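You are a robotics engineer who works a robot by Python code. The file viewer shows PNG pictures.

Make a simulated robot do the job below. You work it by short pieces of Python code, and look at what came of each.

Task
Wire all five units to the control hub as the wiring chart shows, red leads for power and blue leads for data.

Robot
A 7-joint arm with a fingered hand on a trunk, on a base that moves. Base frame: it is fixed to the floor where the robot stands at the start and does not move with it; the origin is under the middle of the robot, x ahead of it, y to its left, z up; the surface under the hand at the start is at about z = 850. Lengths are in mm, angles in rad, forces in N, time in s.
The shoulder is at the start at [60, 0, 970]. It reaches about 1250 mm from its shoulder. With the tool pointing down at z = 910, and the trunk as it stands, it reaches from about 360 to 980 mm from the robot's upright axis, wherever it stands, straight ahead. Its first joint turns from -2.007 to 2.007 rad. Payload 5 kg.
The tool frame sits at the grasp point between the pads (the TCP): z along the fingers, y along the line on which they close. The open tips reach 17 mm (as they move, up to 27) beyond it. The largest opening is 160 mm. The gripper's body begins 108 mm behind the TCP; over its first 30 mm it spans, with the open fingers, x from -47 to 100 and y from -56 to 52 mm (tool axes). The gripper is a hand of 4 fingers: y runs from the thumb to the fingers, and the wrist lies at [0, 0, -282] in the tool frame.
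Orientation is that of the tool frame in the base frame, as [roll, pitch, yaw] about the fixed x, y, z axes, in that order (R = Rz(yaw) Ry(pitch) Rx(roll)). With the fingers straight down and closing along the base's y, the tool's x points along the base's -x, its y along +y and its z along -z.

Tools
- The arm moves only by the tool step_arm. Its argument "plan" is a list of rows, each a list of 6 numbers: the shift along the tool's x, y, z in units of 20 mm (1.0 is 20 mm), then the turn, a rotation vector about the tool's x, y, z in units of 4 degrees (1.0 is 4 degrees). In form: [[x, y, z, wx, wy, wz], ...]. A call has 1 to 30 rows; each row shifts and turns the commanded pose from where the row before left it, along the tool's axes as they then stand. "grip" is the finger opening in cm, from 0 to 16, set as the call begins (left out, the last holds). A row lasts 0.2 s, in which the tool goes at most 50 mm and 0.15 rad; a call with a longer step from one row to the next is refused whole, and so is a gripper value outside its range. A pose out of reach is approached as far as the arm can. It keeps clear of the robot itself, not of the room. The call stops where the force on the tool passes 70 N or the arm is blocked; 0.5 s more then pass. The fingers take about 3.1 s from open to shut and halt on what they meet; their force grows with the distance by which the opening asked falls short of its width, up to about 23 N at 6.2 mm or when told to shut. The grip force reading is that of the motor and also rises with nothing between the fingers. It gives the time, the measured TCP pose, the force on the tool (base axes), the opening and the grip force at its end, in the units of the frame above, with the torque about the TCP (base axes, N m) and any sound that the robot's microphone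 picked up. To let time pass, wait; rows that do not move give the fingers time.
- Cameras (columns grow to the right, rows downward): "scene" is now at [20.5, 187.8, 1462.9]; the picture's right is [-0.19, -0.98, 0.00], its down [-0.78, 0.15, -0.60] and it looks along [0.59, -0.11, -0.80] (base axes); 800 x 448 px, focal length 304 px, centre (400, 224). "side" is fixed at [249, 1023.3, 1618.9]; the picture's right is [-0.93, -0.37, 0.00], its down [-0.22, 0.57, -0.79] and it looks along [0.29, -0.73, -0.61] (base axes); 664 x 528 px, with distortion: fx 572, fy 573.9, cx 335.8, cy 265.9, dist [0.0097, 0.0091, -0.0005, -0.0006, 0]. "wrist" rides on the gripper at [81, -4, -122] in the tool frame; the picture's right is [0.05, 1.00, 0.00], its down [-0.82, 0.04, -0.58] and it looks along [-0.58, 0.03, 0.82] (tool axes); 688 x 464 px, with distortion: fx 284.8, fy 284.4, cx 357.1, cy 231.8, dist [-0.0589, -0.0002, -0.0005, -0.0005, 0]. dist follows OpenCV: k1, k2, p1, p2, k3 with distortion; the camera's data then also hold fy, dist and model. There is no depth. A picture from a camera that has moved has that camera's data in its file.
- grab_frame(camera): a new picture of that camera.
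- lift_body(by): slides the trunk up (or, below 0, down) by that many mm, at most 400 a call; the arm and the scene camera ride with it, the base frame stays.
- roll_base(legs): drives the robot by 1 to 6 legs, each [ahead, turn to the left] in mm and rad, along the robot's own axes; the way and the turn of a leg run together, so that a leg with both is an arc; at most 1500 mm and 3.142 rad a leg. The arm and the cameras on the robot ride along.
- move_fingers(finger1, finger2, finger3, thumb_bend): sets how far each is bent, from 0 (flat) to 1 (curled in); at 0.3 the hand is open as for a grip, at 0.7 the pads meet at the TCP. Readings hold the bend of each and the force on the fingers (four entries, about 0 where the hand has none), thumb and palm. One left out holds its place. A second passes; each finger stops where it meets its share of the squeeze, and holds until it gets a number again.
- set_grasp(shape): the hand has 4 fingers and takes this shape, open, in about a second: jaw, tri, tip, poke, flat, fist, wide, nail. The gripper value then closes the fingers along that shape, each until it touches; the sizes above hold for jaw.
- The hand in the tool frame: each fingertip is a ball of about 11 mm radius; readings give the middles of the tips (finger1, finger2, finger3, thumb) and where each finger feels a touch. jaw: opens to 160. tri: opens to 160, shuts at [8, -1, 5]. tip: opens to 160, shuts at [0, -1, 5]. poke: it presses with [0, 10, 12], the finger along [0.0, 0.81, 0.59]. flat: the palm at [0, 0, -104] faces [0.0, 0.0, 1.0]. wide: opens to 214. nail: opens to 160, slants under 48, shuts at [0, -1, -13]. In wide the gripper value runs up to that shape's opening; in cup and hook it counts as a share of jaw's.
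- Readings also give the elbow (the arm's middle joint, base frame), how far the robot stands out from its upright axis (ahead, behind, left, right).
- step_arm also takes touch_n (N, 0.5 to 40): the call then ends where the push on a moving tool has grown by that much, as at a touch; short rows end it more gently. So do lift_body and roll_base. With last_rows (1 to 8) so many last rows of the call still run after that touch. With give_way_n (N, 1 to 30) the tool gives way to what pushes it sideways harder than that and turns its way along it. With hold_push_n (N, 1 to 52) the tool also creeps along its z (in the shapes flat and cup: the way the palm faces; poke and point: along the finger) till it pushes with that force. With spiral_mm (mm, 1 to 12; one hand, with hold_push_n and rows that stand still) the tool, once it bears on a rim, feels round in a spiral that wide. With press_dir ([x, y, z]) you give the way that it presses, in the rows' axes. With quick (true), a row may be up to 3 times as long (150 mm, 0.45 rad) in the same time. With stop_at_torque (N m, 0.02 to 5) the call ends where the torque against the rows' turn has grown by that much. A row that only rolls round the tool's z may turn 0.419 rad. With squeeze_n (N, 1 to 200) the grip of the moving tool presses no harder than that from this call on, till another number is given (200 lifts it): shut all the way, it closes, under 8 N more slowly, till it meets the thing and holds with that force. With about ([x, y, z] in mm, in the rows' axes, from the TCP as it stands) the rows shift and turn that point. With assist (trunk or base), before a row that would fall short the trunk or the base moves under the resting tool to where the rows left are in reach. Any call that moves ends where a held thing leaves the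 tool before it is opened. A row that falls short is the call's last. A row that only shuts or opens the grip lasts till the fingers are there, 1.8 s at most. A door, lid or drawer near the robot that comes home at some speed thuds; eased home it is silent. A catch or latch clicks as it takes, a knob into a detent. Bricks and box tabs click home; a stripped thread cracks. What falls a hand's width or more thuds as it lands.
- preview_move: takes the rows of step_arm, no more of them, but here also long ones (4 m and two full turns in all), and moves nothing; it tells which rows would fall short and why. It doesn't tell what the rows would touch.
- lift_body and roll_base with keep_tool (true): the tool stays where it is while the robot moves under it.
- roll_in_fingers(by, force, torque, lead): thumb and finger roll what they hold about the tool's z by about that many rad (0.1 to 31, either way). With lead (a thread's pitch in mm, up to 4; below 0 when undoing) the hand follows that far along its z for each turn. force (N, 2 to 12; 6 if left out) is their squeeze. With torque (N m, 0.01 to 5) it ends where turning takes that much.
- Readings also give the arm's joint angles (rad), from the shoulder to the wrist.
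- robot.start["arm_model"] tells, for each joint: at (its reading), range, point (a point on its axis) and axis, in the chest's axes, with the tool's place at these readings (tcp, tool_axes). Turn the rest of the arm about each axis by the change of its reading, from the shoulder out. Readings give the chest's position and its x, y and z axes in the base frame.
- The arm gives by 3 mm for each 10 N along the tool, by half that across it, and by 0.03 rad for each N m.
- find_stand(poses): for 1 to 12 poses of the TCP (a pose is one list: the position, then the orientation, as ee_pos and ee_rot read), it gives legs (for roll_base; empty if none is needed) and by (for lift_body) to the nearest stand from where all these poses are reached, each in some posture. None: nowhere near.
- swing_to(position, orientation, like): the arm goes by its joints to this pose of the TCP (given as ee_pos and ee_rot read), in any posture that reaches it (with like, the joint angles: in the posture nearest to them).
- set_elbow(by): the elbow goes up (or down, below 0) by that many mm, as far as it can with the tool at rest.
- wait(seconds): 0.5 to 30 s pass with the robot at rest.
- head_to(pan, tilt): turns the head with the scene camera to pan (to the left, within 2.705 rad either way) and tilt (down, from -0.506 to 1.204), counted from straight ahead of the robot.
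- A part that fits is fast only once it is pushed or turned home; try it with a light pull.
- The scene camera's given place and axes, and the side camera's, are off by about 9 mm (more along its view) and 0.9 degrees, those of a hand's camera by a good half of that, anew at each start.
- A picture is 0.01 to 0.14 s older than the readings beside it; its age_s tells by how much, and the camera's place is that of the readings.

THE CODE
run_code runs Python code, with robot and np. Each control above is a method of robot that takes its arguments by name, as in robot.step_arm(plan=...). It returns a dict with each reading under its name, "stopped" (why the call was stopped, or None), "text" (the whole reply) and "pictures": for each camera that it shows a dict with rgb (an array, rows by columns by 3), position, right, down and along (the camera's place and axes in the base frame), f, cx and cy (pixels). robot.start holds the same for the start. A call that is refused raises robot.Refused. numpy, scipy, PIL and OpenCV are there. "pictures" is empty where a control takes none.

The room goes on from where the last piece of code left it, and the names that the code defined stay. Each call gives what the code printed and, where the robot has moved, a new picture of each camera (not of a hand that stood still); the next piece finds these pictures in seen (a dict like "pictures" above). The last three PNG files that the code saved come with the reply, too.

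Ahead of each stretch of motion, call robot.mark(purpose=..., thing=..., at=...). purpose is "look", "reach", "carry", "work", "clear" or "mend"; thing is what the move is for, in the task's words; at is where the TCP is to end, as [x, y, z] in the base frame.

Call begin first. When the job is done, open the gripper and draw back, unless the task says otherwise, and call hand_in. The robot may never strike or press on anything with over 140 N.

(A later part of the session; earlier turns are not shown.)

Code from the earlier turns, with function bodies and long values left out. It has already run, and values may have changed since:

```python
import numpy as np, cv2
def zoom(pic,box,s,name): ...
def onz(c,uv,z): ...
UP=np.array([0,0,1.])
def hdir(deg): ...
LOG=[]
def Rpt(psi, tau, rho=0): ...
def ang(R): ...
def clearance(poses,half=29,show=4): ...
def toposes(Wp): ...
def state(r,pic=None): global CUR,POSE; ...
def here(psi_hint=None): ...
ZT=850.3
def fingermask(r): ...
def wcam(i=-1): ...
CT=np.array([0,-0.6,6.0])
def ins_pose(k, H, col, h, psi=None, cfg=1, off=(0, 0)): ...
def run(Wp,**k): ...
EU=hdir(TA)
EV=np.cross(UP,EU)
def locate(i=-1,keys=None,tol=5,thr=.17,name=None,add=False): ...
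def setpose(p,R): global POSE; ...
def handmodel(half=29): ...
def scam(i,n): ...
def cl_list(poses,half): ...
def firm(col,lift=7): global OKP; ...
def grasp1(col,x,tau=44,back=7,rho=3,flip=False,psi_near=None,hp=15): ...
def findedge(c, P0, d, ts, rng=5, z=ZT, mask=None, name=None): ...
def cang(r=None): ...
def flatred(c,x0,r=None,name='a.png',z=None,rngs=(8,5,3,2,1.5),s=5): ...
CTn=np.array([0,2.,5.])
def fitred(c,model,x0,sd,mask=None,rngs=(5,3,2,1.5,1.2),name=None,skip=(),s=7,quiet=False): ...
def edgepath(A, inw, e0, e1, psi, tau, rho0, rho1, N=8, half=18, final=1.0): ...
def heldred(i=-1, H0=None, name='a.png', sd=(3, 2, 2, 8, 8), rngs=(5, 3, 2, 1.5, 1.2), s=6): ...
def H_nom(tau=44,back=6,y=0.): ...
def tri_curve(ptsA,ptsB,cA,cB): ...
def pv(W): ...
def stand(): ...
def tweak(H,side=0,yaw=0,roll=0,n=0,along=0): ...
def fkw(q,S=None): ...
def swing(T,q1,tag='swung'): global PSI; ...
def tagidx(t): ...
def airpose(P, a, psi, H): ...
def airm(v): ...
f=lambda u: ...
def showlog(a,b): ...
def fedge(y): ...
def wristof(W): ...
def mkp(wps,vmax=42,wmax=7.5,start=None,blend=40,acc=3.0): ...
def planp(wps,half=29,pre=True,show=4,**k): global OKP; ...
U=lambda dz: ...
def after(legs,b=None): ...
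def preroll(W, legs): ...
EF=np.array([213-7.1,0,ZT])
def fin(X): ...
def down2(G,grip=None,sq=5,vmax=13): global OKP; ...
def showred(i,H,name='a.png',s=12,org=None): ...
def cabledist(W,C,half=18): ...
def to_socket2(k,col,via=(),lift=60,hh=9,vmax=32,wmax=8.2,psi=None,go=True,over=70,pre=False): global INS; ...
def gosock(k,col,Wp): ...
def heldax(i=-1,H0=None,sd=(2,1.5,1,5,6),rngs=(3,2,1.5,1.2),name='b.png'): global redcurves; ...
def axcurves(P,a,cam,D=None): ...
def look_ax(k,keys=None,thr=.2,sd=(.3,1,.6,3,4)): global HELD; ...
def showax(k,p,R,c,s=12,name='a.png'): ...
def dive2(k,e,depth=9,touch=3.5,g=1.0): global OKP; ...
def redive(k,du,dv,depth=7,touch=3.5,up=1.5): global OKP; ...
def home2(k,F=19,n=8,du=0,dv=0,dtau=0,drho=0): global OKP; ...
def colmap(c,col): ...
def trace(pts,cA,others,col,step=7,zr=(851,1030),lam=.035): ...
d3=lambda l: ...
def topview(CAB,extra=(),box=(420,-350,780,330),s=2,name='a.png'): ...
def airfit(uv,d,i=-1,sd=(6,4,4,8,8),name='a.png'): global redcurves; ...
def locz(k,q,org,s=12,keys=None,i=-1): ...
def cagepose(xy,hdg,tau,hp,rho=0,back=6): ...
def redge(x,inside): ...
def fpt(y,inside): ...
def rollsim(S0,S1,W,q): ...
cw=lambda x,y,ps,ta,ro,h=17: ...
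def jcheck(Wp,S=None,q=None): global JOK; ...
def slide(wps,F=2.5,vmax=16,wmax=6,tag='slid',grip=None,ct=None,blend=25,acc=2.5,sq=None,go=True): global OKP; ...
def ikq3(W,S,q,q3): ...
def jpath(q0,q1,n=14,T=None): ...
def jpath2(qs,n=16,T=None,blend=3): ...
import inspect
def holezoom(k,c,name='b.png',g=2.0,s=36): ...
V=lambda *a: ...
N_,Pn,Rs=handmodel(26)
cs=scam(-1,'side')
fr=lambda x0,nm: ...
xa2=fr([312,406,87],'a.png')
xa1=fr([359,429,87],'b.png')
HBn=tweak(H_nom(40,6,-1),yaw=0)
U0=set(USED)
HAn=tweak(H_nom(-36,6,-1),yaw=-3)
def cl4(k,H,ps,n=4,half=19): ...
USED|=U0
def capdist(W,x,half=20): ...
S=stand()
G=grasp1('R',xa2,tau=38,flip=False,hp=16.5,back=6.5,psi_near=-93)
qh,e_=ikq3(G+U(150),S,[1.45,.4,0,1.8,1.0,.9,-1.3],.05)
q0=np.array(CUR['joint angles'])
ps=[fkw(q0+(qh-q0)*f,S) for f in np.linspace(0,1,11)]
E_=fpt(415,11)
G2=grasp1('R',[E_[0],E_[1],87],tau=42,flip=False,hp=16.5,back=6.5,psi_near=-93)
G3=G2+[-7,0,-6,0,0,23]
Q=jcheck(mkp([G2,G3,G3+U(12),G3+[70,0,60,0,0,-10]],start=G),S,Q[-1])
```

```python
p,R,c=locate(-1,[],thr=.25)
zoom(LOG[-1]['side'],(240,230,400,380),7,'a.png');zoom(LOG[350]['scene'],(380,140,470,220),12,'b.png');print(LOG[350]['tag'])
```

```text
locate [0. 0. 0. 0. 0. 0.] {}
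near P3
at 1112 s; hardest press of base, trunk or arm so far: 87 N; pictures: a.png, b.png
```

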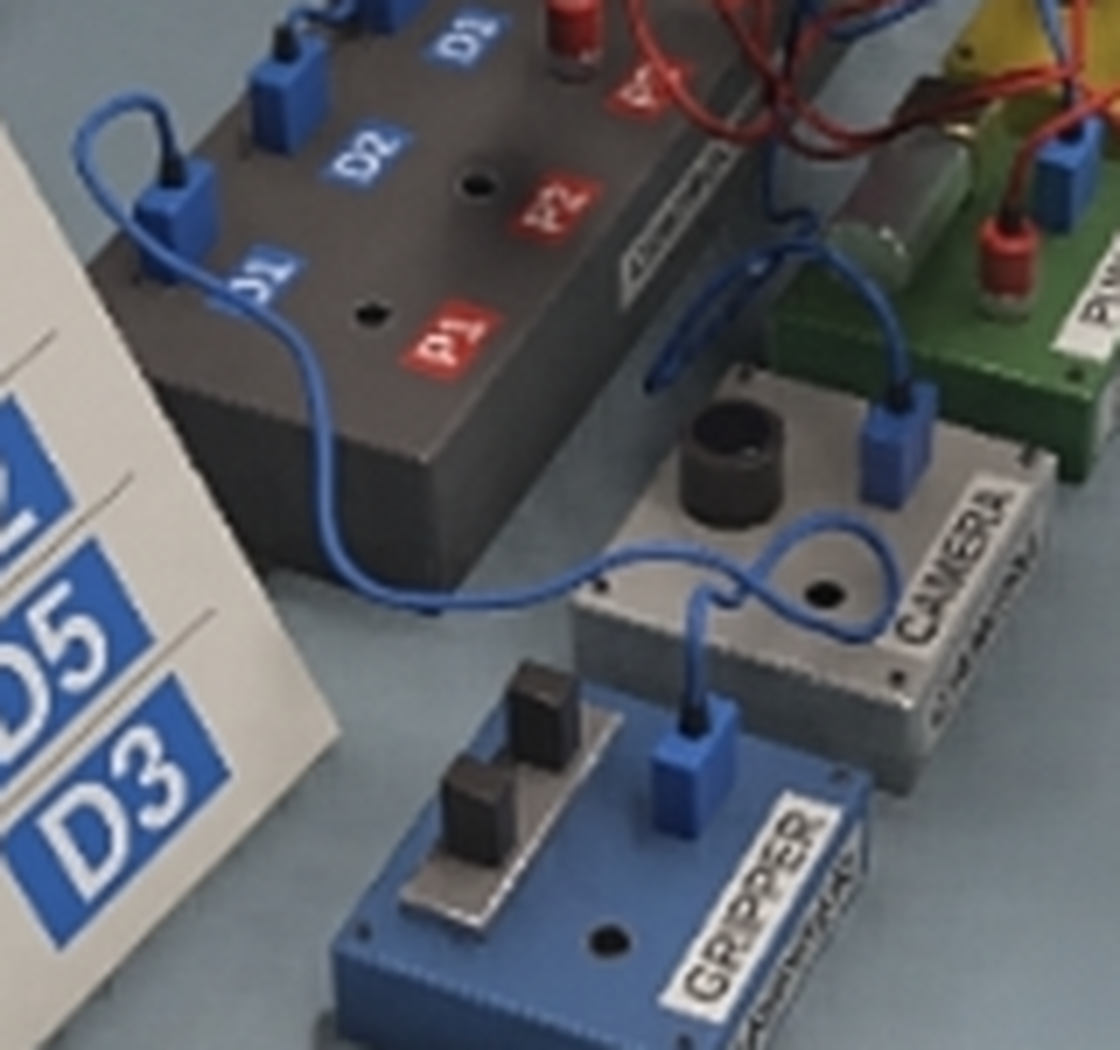

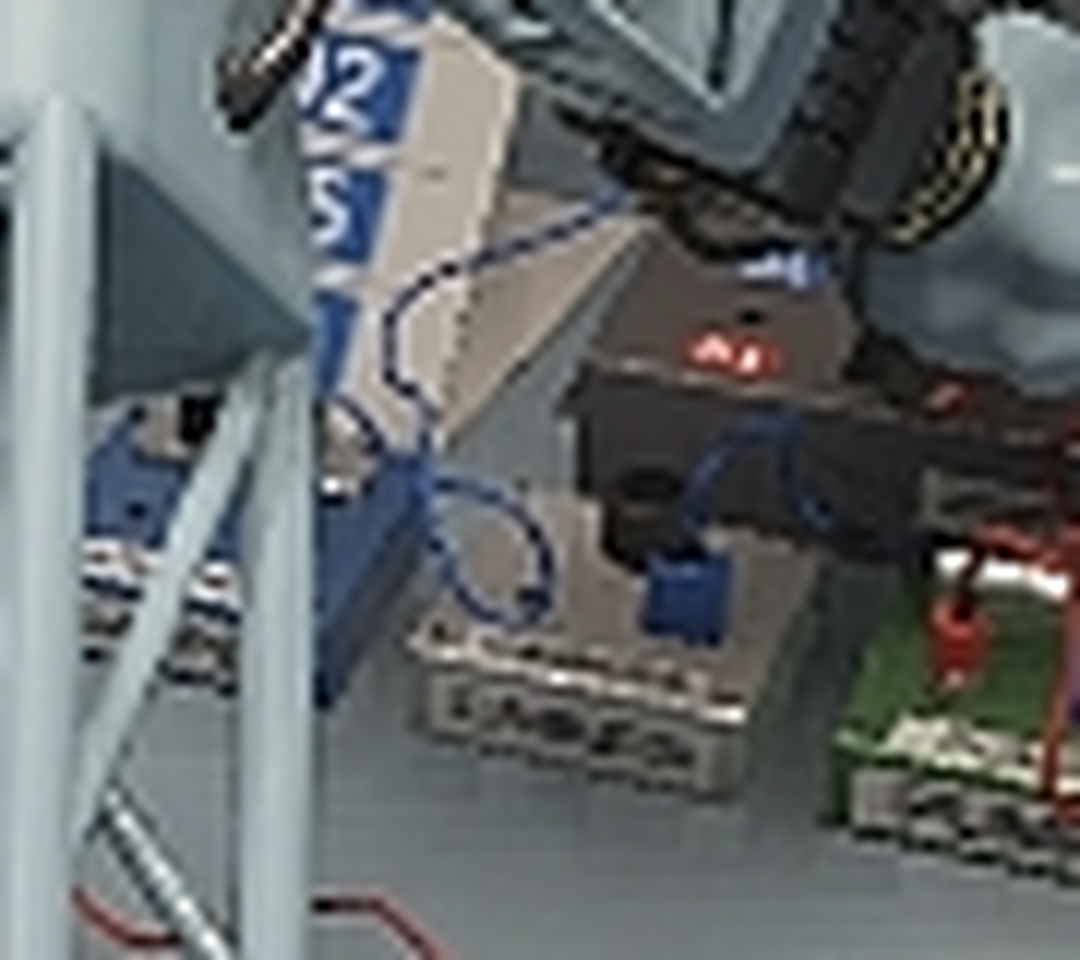

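```python
cs=scam(-1,'side');c5=scam(350,'scene');wc=wcam(-1)
def seg(Aa,Bb): return tri_curve(np.array(Aa)/7+[240,230]-.5,np.array(Bb)/12+[380,140]-.5,cs,c5)
g1=seg([(250,305),(305,370),(328,480),(350,575),(440,603),(560,590),(660,550),(730,572)],[(620,200),(520,235),(440,275),(392,320),(392,375),(425,415),(425,500),(445,560)])
g2=seg([(790,612),(850,638),(890,600)],[(430,530),(460,600),(500,622),(540,605),(550,560)])
g3=seg([(880,550),(830,520),(780,545)],[(548,600),(550,560),(525,505),(480,485),(420,480)])
g4=seg([(740,595),(705,592),(695,650)],[(440,485),(400,465),(370,430),(335,400),(310,420)])
g0=tri_curve(np.array([(165,130),(125,98),(82,150),(110,215),(170,265),(250,305)])/7+[240,230]-.5,np.array([(335,345),(280,313),(200,315),(158,360),(175,440),(212,520),(205,580),(160,645),(128,705)])/2-.5,cs,wc)
GB=np.array([x for x in g0+g1+g2+g3+g4 if x is not None])
```

```text
[275.21 273.07] [661. 284. 947.] 5.8
[283.07 282.36] [637. 300. 945.] 0.0
[286.36 298.07] [618. 328. 935.] 0.1
[289.5  311.64] [604. 346. 922.] 0.1
[302.36 315.64] [580. 344. 919.] 0.1
[319.5  313.79] [552. 331. 921.] 0.1
[333.79 308.07] [527. 325. 938.] 0.0
[343.79 311.21] [512. 314. 926.] 0.0
[352.36 316.93] [509. 275. 878.] 0.1
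[360.93 320.64] [488. 288. 888.] 0.0
[366.64 315.21] [474. 298. 915.] 0.0
[365.21 308.07] [487. 267. 901.] 0.0
[358.07 303.79] [493. 291. 931.] 0.0
[350.93 307.36] [512. 276. 903.] 0.0
[345.21 314.5 ] [506. 324. 929.] 0.0
[340.21 314.07] [509. 342. 944.] 1.7
[338.79 322.36] [508. 351. 934.] 0.9
[263.07 248.07] [688. 273. 990.] 0.2
[257.36 243.5 ] [710. 255. 983.] 0.0
[251.21 250.93] [725. 256. 962.] 0.1
[255.21 260.21] [726. 243. 930.] 0.1
[263.79 267.36] [680. 290. 960.] 0.5
[275.21 273.07] [658. 289. 952.] 0.2
at 1112 s; hardest press of base, trunk or arm so far: 87 N; pictures: none, as the robot has not moved
```

```python
G=grasp1('R',xa2,tau=42,flip=False,hp=16.5,back=6.5,psi_near=-93);S=stand()
qh,e_=ikq3(G+U(140),S,[1.45,.4,0,1.8,1.0,.9,-.4],-.03);print(qh.round(2))
q0=np.array(CUR['joint angles']);ps=[fkw(q0+(qh-q0)*f,S) for f in np.linspace(0,1,13)];m=clearance(ps,26,4)
dmin=min(min([v[0] for v in cabledist(np.r_[p_,ang(R_)],GB,26).values()]+[25]) for p_,R_ in ps);print(dmin)
robot.mark(purpose='reach',thing="red lead for the gripper unit",at=(G+U(50))[:3].round().tolist())
if m>25 and dmin>15:
    r=swing(G+U(140),qh)
    Wp=planp([G+U(50)],26,vmax=28,wmax=5,acc=2);jcheck(Wp)
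    if JOK:
        r=run(Wp,tag='over R2a',grip=2.8)
        c=wcam(-1);x=flatred(c,xa2,s=8);o,pts=findedge(c,fpt(420,0),EV,np.arange(-20,160,15),mask=fingermask(CUR))
```

```text
[ 1.45  0.4  -0.03  1.87  0.95  0.95 -0.48]
clear: plug P3/nail 70.3@0, plug P3/thumb 73.3@0, plug P3/f2 77.9@0, plug gD/nail 81.8@7
25
t 1115.2 stop None pos [ 316.5  391.2 1011.2] psi/tau/roll [-94.6  42.2   3.1] F [-0.3  0.  -0.8] open 142.5 gf 0.1
  bend [0.0, 0.64, 0.0, 0.63] ff [0.0, 0.0, 0.0, 0.0, 0.0, 0.0] tips [-0.2, 23.1, 5.8] [-0.1, -27.3, 3.7] q [ 1.46  0.4  -0.03  1.87  0.96  0.95 -0.49]
clear: unit g/f3 32.0@5, table/nail 49.6@5, plug gD/f3 49.7@5, unit c/f3 49.9@5
5 rows; every row is in reach
q1 1.46..1.48 q2 0.40..0.52 q3 -0.03..0.00 q4max 1.92 q5 0.96..1.05 |q6|min 0.85 q7 -0.66..-0.49 err 0.000 chest -0.04 end [ 1.48  0.52  0.    1.92  1.05  0.85 -0.66] 
t 1116.7 stop None pos [317.  390.8 919.5] psi/tau/roll [-94.5  41.7   2.7] F [ 0.2 -0.1  0. ] open 29.0 gf 0.1
  bend [0.03, 0.63, 0.02, 0.63] ff [0.0, 0.0, 0.0, 0.1, 0.1, 0.0] tips [0.1, 24.4, 5.6] [-0.1, -27.3, 3.7] q [ 1.48  0.52 -0.    1.92  1.05  0.86 -0.65]
  miss [ 0.6   0.19 -0.19  0.2  -0.4  -0.33] []
red fit [316.04 405.56  86.37] n 123 err 0.16
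edge offsets [-4.5 -1.4 -2.4 -2.1 -1.  -1.2 -1.4 -1.  -1.2 -1.4 -0.9 -1.1]
at 1117 s; hardest press of base, trunk or arm so far: 87 N; pictures: scene, wrist, side, a.png
```

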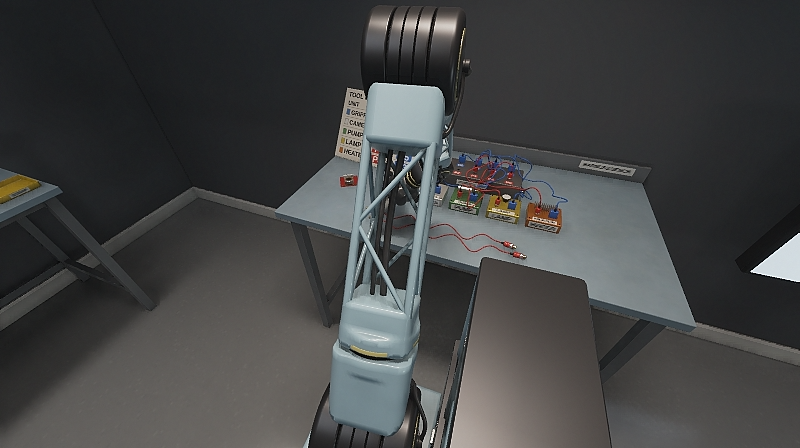

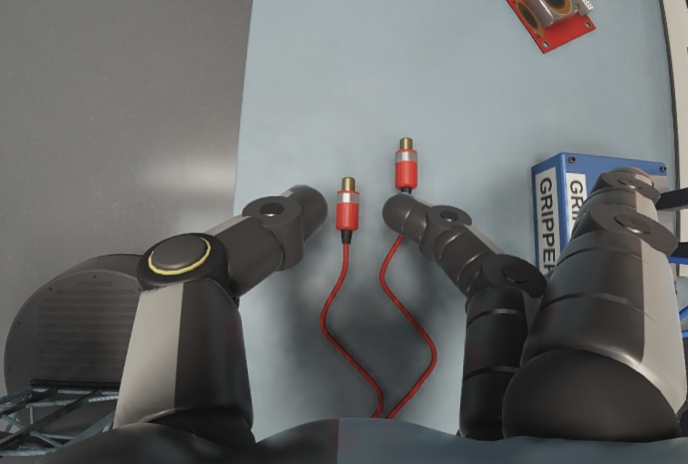

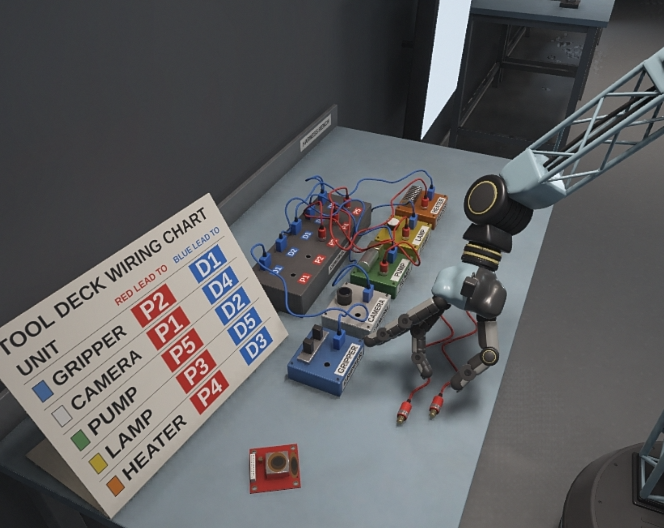

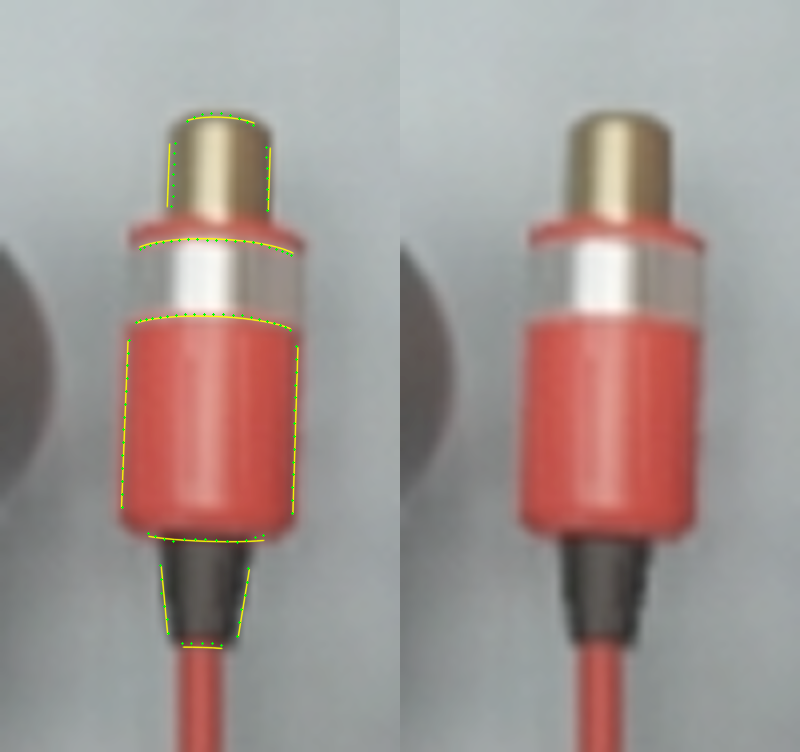

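```python
G=grasp1('R',x,tau=42,flip=False,hp=16.5,back=7.0,psi_near=-93);G[3]=-93.8;G[0]-=.3;print(G)
robot.mark(purpose='reach',thing="red lead for the gripper unit",at=G[:3].round().tolist())
r=down2(G,grip=2.0);c=wcam(-1);x2=flatred(c,x,s=8,rngs=(3,2,1.5));p,R=POSE;d=(p+R@CT)-np.r_[x2[:2],ZT];print('pinch rel. plug: along %.1f side %.1f'%(d@hdir(x2[2]),d@hdir(x2[2]+90)))
```

```text
[315.83 395.17 870.56 -93.8   42.     3.  ]
touch True [None, None, None, [-6.5, -25.5, 18.8]] off [ 0.25  1.5  -0.01 -0.14  0.11  0.11] pinch height 15.8 [0.0, 0.0, 0.1, 0.1, 1.0, 0.0] [0.3, 0.3, 0.7] [-0.3, 19.6, 6.3] [0.4, -22.7, 4.4]
red fit [316.84 406.2   86.13] n 123 err 0.16
pinch rel. plug: along -5.5 side 0.5
at 1120 s; hardest press of base, trunk or arm so far: 87 N; pictures: scene, wrist, side, a.png
```

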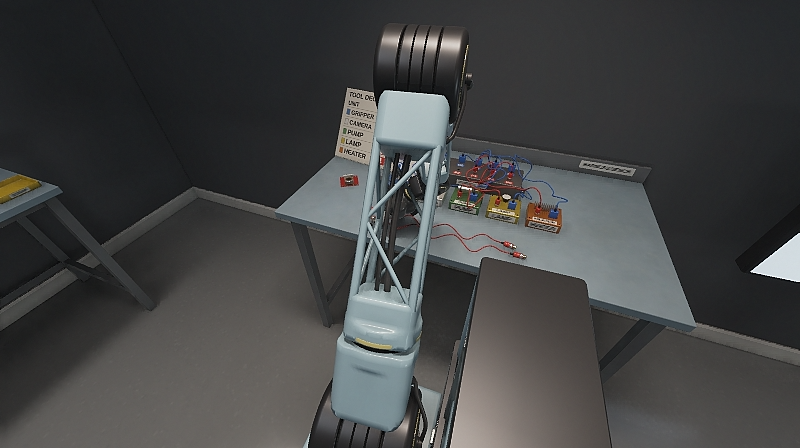

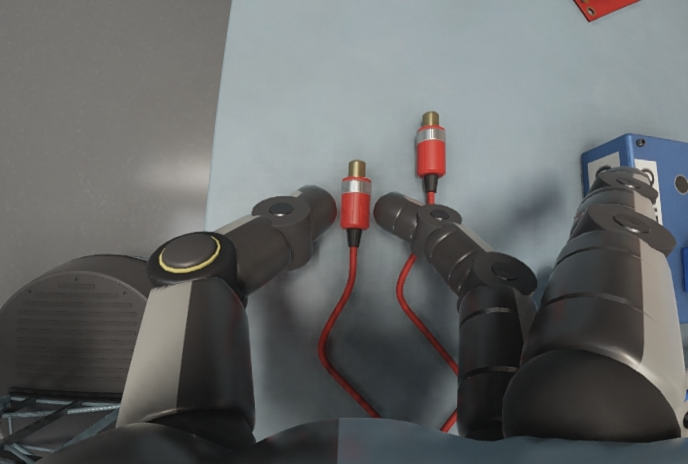

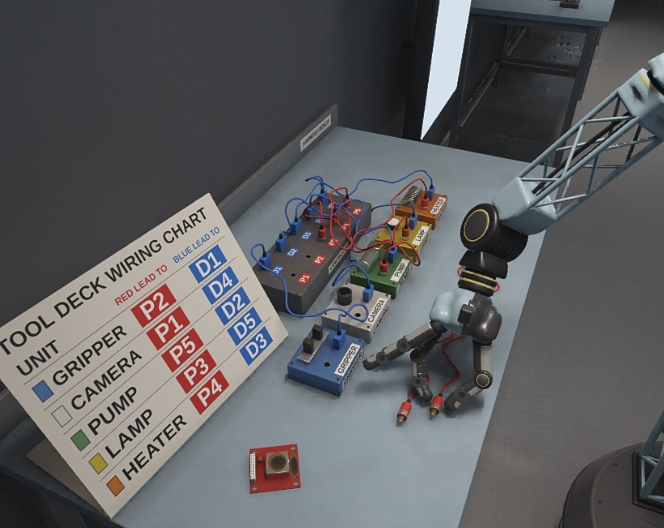

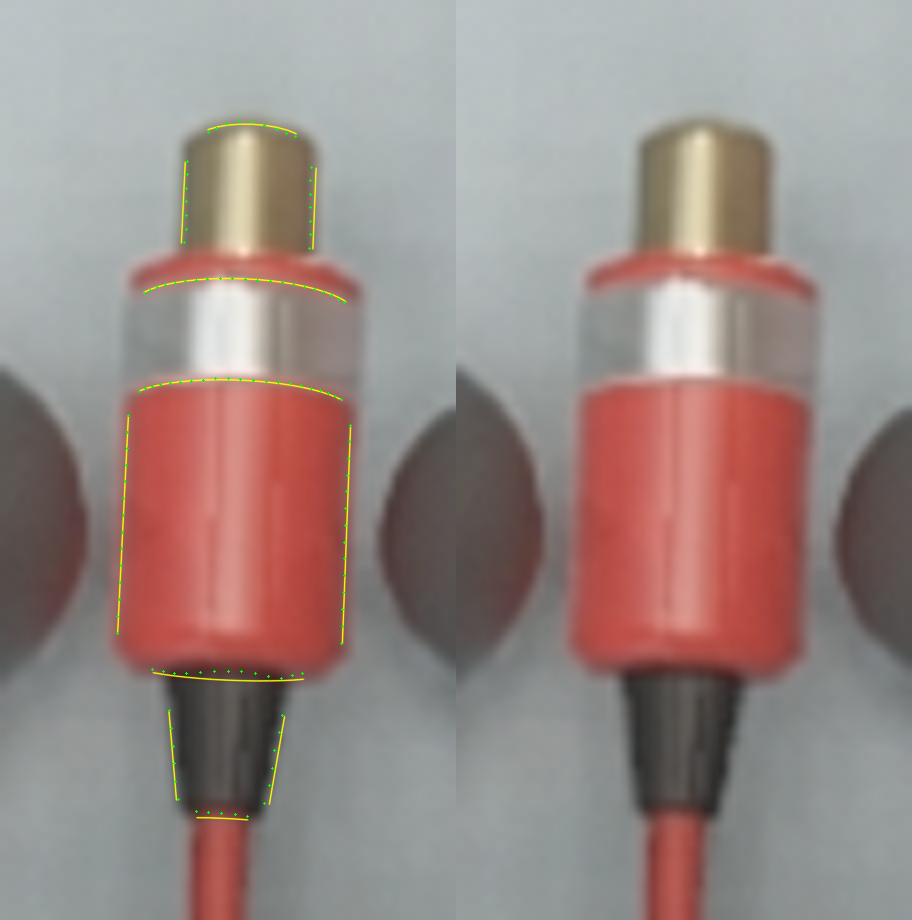

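```python
b=here();c0=b[:3]+Rpt(*b[3:])@CTn;yv=(np.r_[c0[:2],ZT]-EF)@EV;E_=fpt(yv,13.3);print(c0,E_,yv)
Wp=slide([[E_[0],E_[1],-93.3,42,4.5]],ct=CTn,vmax=14,go=False)
Wp=np.vstack([Wp[0],Wp[0],Wp,Wp[-1]]);Wp[1,1]-=.6;Wp[2:,1]-=1.0;print(pv(Wp))
pd=Rpt(*Wp[len(Wp)//2][3:]).T@-UP
robot.mark(purpose='carry',thing="red lead for the gripper unit",at=Wp[-1][:3].round().tolist())
r=run(Wp,tag='slid',hold_push_n=3,press_dir=pd.tolist(),grip=1.15,squeeze_n=4);cang();p,R=POSE;print('pinch',(p+R@CTn).round(1),'inside %.1f'%fin(p+R@CTn))
c=wcam(-1);x0=np.r_[(p+R@CT)[:2]+6*hdir(87)[:2],87];x3=flatred(c,x0,s=8,rngs=(5,3,2,1.5));d=(p+R@CT)-np.r_[x3[:2],ZT];print('pinch rel. plug: along %.1f side %.1f'%(d@hdir(x3[2]),d@hdir(x3[2]+90)),'plug inside',fin(x3))
o,pts=findedge(c,fpt(yv,0),EV,np.r_[np.arange(-70,-20,10),np.arange(30,90,10)],mask=fingermask(CUR))
```

```text
[318.5  399.86 866.95] [242.67 404.26 850.3 ] 405.7129541948359
q1 1.49..1.51 q2 0.50..0.59 q3 0.02..0.07 q4max 2.14 q5 1.12..1.22 |q6|min 0.73 q7 -0.91..-0.76 err 0.000 chest -0.03 end [ 1.51  0.5   0.07  2.14  1.22  0.73 -0.91] 
8 rows [(np.float64(-0.3), 'table', 'nail'), (np.float64(20.8), 'unit g', 'f3'), (np.float64(47.7), 'unit c', 'f3')]
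every row is in reach
t 1123.5 stop None pos [239.6 396.4 870. ] psi/tau/roll [-93.4  42.1   4.7] F [ 1.1 -0.4  3.3] open 12.3 gf 3.9
  bend [0.15, 0.68, 0.11, 0.67] ff [0.0, 3.9, 0.0, 0.0, 1.9, 0.1] tips [0.8, 15.0, 5.5] [0.0, -17.1, 3.2] q [ 1.51  0.49  0.06  2.14  1.23  0.74 -0.92]
  miss [-1.97 -1.37 -0.92  0.14  0.16 -0.02] []
contact [([-3.2, -7.7, 2.4], 27.5), ([-4.3, 8.8, 5.4], 38.1)] ff [0.0, 3.9, 0.0, 0.0, 1.9, 0.1] F [1.1, -0.4, 3.3] z 870.0 gap 32.1
pinch [240.7 401.9 866. ] inside 11.5
red fit [239.02 408.98  89.43] n 92 err 0.23
pinch rel. plug: along -6.3 side 0.8 plug inside 9.382605333861445
edge offsets [ 1.9  1.9  1.9  2.3  2.3 -3.9  1.   0.9  0.9  1.3  1.3]
at 1124 s; hardest press of base, trunk or arm so far: 87 N; pictures: scene, wrist, side, a.png
```

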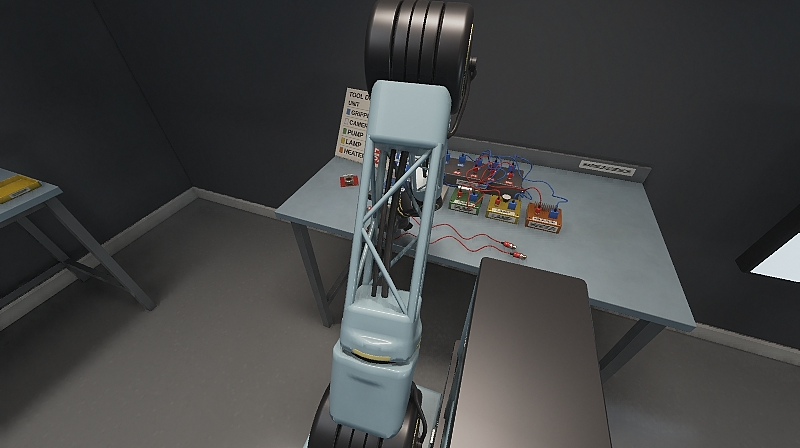

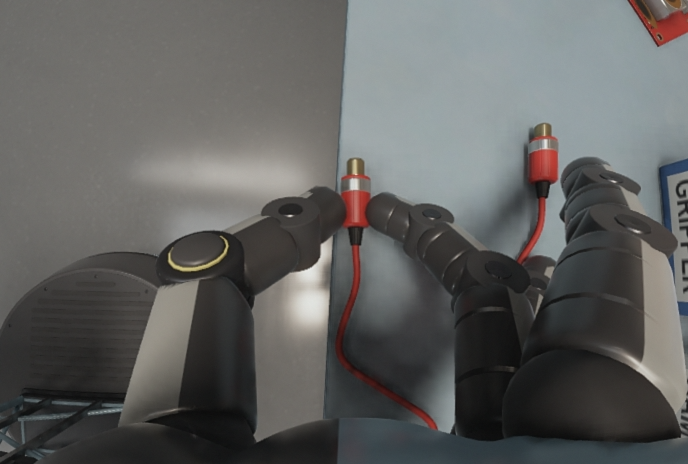

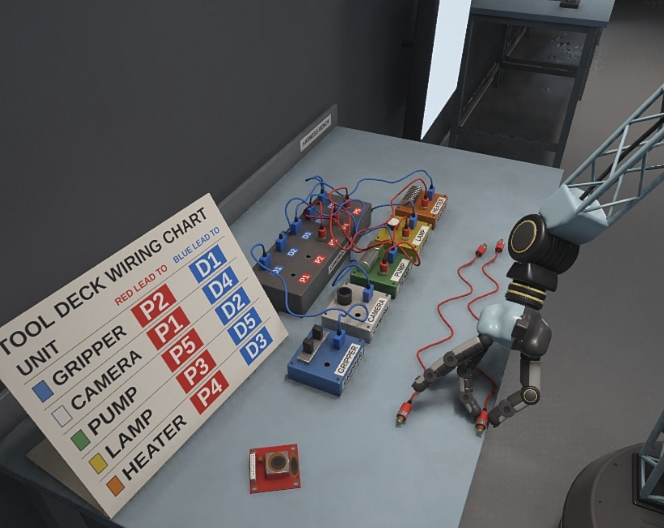

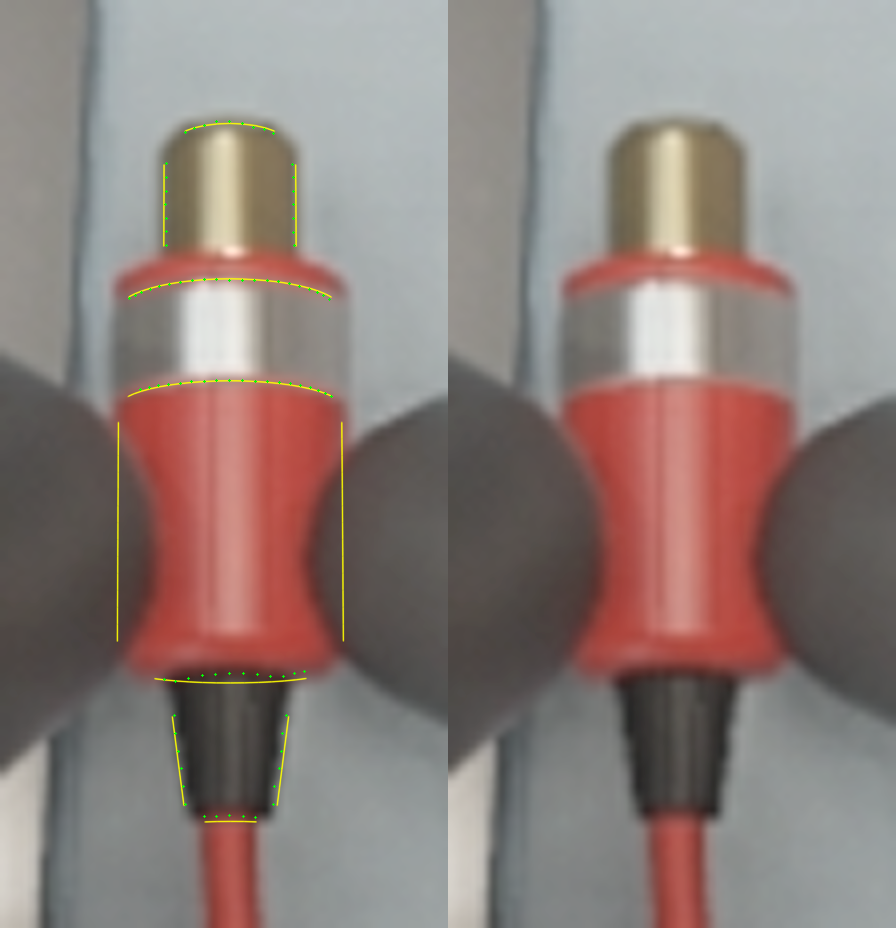

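```python
A=np.r_[x3[:2],ZT+7.9]-6.3*hdir(x3[2]);e0=fin(A);print(A,e0)
Wp=edgepath(A,EU,e0,4,-92.5,42,4.5,27,final=-.5);b=here();Wp[0]=b;Wp[1,2]=.5*(Wp[1,2]+b[2]);print(np.round(Wp-b,1));Wp=np.vstack([Wp,Wp[-1]]);jcheck(Wp);print(pv(Wp));OKP=JOK
robot.mark(purpose='reach',thing="red lead for the gripper unit",at=Wp[-1][:3].round().tolist())
r=run(Wp,tag='edge',grip=1.46,squeeze_n=4);cang()
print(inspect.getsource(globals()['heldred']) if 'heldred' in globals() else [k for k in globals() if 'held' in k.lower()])
zoom(LOG[-1]['wrist'],(290,130,430,270),7,'a.png')
```

```text
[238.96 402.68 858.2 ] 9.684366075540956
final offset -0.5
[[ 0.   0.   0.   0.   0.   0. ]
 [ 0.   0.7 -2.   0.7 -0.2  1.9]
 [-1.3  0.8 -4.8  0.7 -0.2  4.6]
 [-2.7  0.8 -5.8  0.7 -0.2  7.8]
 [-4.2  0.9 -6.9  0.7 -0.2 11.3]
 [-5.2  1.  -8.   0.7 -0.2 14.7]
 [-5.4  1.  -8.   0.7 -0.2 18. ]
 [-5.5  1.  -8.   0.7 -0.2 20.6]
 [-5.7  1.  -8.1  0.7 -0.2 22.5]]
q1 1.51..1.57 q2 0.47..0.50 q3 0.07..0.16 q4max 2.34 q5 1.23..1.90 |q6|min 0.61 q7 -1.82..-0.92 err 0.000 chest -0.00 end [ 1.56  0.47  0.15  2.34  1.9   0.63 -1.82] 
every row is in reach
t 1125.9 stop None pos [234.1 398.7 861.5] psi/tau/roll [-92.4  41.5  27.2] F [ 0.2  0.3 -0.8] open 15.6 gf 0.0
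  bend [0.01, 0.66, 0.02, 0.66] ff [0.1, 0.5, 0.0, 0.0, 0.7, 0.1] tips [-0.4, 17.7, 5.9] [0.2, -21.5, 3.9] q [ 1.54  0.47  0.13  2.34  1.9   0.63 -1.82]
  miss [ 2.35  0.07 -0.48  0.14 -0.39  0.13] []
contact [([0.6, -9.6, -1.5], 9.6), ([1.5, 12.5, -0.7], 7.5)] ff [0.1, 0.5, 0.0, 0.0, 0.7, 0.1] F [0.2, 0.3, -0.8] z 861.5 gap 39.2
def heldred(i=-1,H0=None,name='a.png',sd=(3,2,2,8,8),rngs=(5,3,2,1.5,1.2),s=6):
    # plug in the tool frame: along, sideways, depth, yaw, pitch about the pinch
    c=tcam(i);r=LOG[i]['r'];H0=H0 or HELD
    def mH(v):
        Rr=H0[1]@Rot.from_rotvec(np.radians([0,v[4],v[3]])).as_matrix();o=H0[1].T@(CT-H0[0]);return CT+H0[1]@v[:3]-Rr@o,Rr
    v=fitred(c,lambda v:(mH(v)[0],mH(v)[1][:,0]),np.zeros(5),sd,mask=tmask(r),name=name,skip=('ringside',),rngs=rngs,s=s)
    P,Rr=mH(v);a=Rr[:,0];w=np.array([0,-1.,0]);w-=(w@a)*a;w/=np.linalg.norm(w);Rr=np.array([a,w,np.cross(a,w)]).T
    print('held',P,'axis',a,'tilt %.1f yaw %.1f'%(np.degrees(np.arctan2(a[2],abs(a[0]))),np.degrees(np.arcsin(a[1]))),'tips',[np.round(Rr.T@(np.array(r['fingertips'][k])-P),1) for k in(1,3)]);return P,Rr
at 1126 s; hardest press of base, trunk or arm so far: 87 N; pictures: scene, wrist, side, a.png
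```

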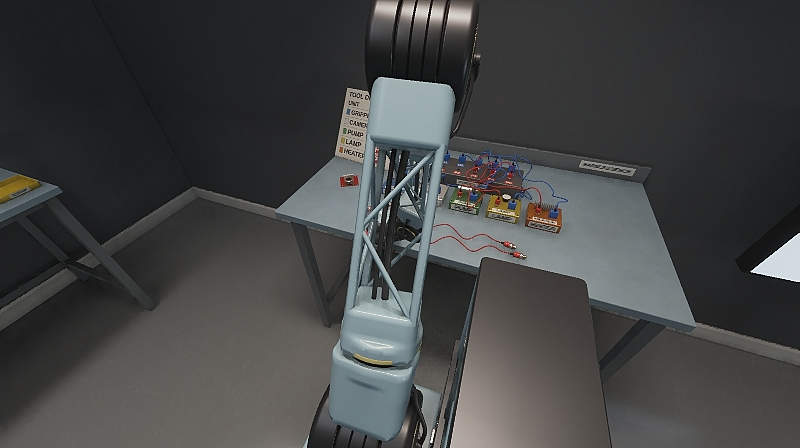

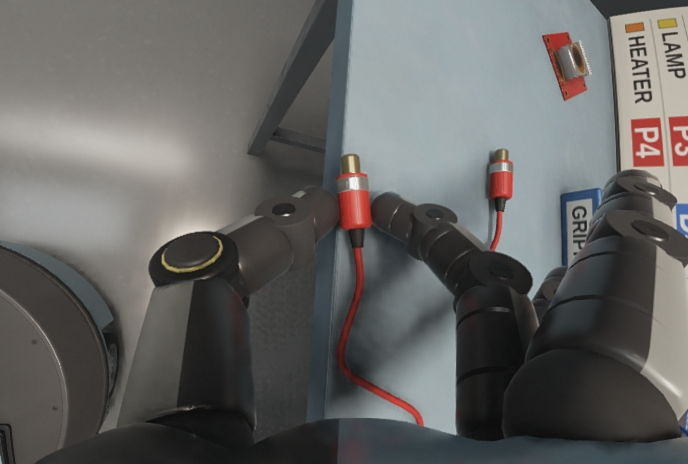

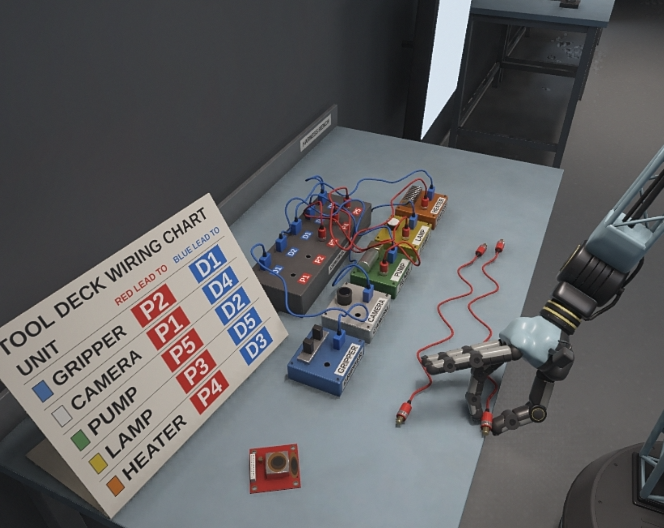

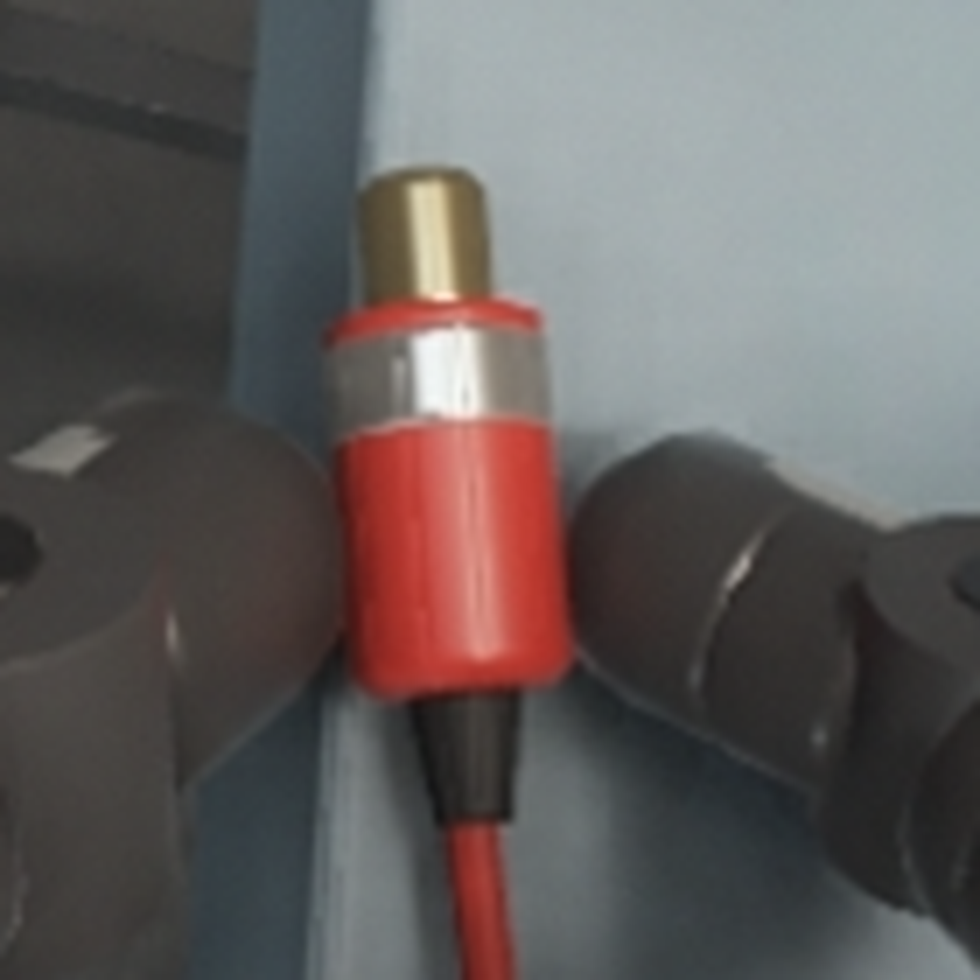

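```python
r=firm('R',10);cang();HELD=heldred(-1,tweak(H_nom(42,6.5,-1),yaw=-3),s=8)
```

```text
t 1128.5 stop None pos [234.  399.8 871.6] psi/tau/roll [-92.4  41.5  27.2] F [ 0.31  0.05 -0.16] open 126.3 gf 7.9
  bend [0.06, 0.68, 0.13, 0.66] ff [0.0, 8.3, 0.0, 0.1, 8.3, 0.0] tips [-0.8, 14.6, 5.2] [-0.3, -19.1, 3.9] q [ 1.56  0.44  0.15  2.34  1.88  0.62 -1.79]
[None, [-0.2, 8.5, 3.7], None, [1.3, -8.9, 3.1]]
contact [([0.6, -6.1, -1.5], 14.8), ([1.6, 10.2, -0.8], 9.9)] ff [0.0, 8.3, 0.0, 0.1, 8.3, 0.0] F [0.4, -0.4, -0.2] z 871.6 gap 33.7
red fit [-2.1   0.69  2.36  3.2  -1.88] n 93 err 0.16
held [ 4.91 -1.9   5.99] axis [ 0.76 -0.11  0.64] tilt 40.1 yaw -6.2 tips [array([ -6.6, -15.9,  -3.1]), array([-3.4, 17.7, -1.8])]
at 1129 s; hardest press of base, trunk or arm so far: 87 N; pictures: scene, wrist, side, a.png
```

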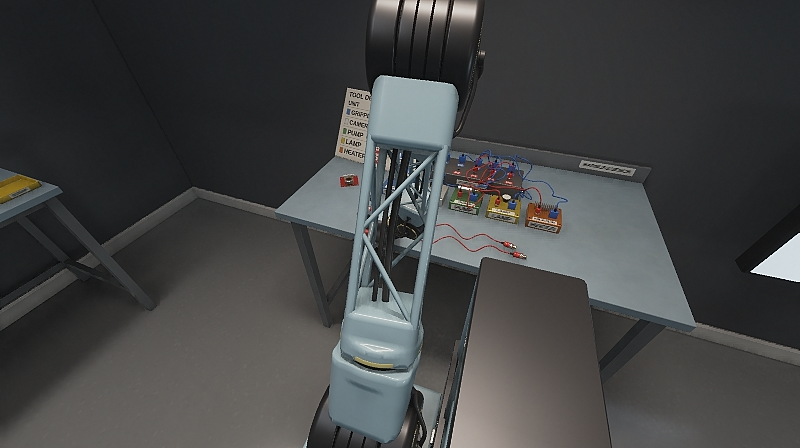

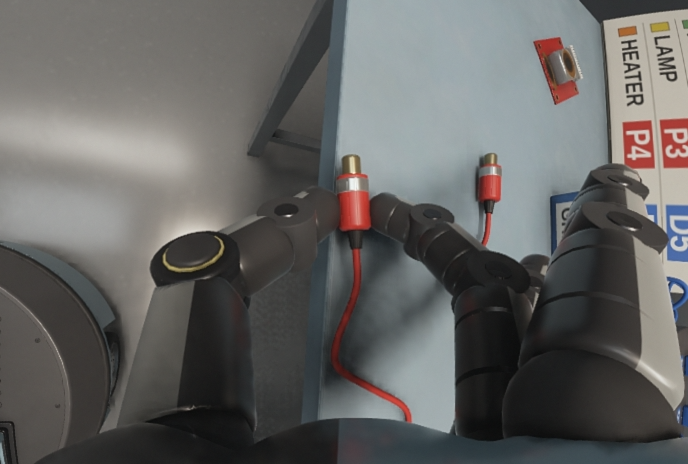

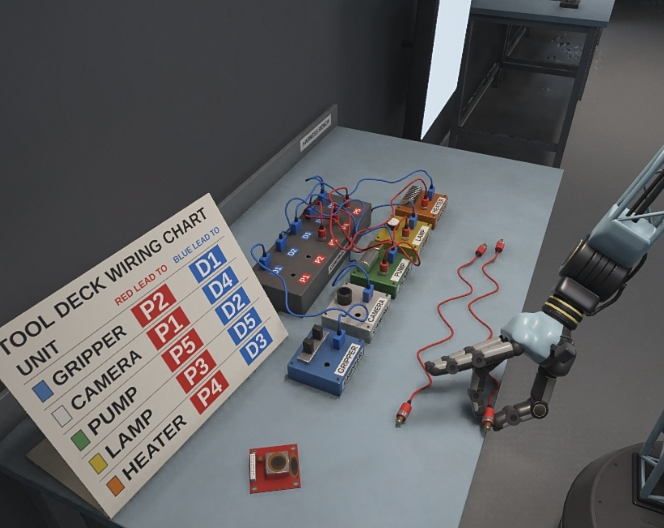

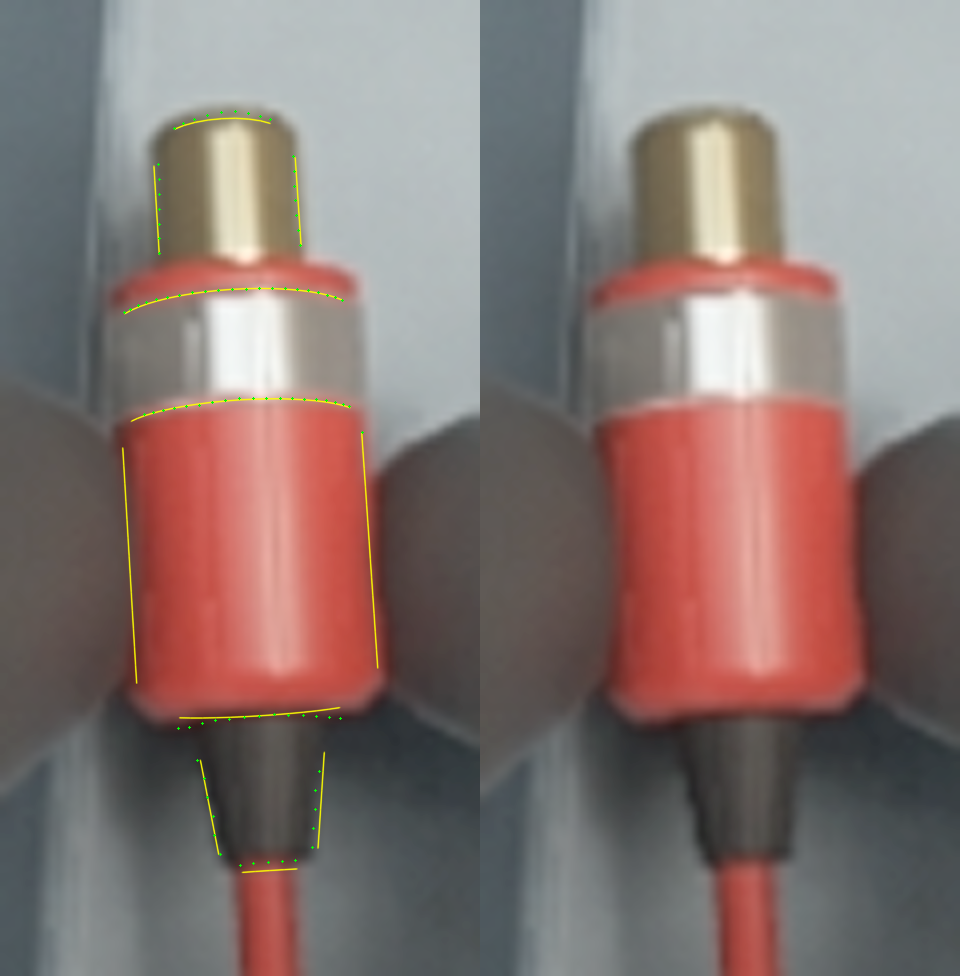

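```python
b=here();T=np.r_[b[:3]+[62,18,34],-93,40,12]
Wp=planp([b+[10,0,12,0,0,0],T],18,vmax=12,wmax=3,acc=2);jcheck(Wp);print(capdist(T,[362,432,87]))
robot.mark(purpose='carry',thing="red lead to the gripper unit's power socket",at=T[:3].round().tolist())
r=run(Wp,tag='lifted',grip=0,squeeze_n=200);cang();print(r['text'][:300]);HELD=heldred(-1,HELD,s=8)
```

```text
clear: table/nail 3.3@2, table/thumb 3.9@1, table/f2 13.3@0, unit g/f3 52.8@8
8 rows; every row is in reach
q1 1.50..1.57 q2 0.44..0.48 q3 0.11..0.17 q4max 2.34 q5 1.19..1.87 |q6|min 0.57 q7 -1.79..-0.89 err 0.000 chest 0.00 end [ 1.5   0.48  0.11  2.05  1.19  0.65 -0.89] 
(np.float64(45.9), 'f2')
t 1130.6 stop None pos [297.3 417.1 906.3] psi/tau/roll [-93.2  40.   12.3] F [ 0.4 -0.5 -0.2] open 13.3 gf 10.7
  bend [0.21, 0.68, 0.23, 0.66] ff [0.0, 8.6, 0.0, 0.1, 8.7, 0.0] tips [-0.1, 14.7, 6.2] [-0.1, -19.1, 3.8] q [ 1.49  0.47  0.09  2.05  1.21  0.65 -0.9 ]
  miss [ 0.48 -1.13  1.21 -0.14 -0.04  0.17] []
contact [([-0.2, -7.3, -0.6], 5.0), ([1.1, 9.8, -0.2], 6.5)] ff [0.0, 8.6, 0.0, 0.1, 8.7, 0.0] F [0.4, -0.5, -0.2] z 906.3 gap 33.8
time_s: 1130.6
ee_pos: [297.3, 417.1, 906.3]
ee_rot: [2.865, -0.679, 1.692]
force: [0.4, -0.5, -0.2]
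ft_torque: [-0.01, 0.01, 0.0]
opening: 13.3
grasp_force: 10.7
shape: tip
bend: [0.21, 0.68, 0.23, 0.66]
finger forces: [0.0, 8.6, 0.0, 0.1, 8.7, 0.0]
fingertips: [[30.1, 100.9, 2.3], [-0.1, 14.7, 6.2
red fit [ 0.46  0.21 -0.42 -1.02 -0.88] n 93 err 0.14
held [ 4.99 -2.09  6.53] axis [ 0.77 -0.09  0.63] tilt 39.2 yaw -5.2 tips [array([ -5.6, -16.3,  -3. ]), array([-4.1, 17.5, -1.1])]
at 1131 s; hardest press of base, trunk or arm so far: 87 N; pictures: scene, wrist, side, a.png
```

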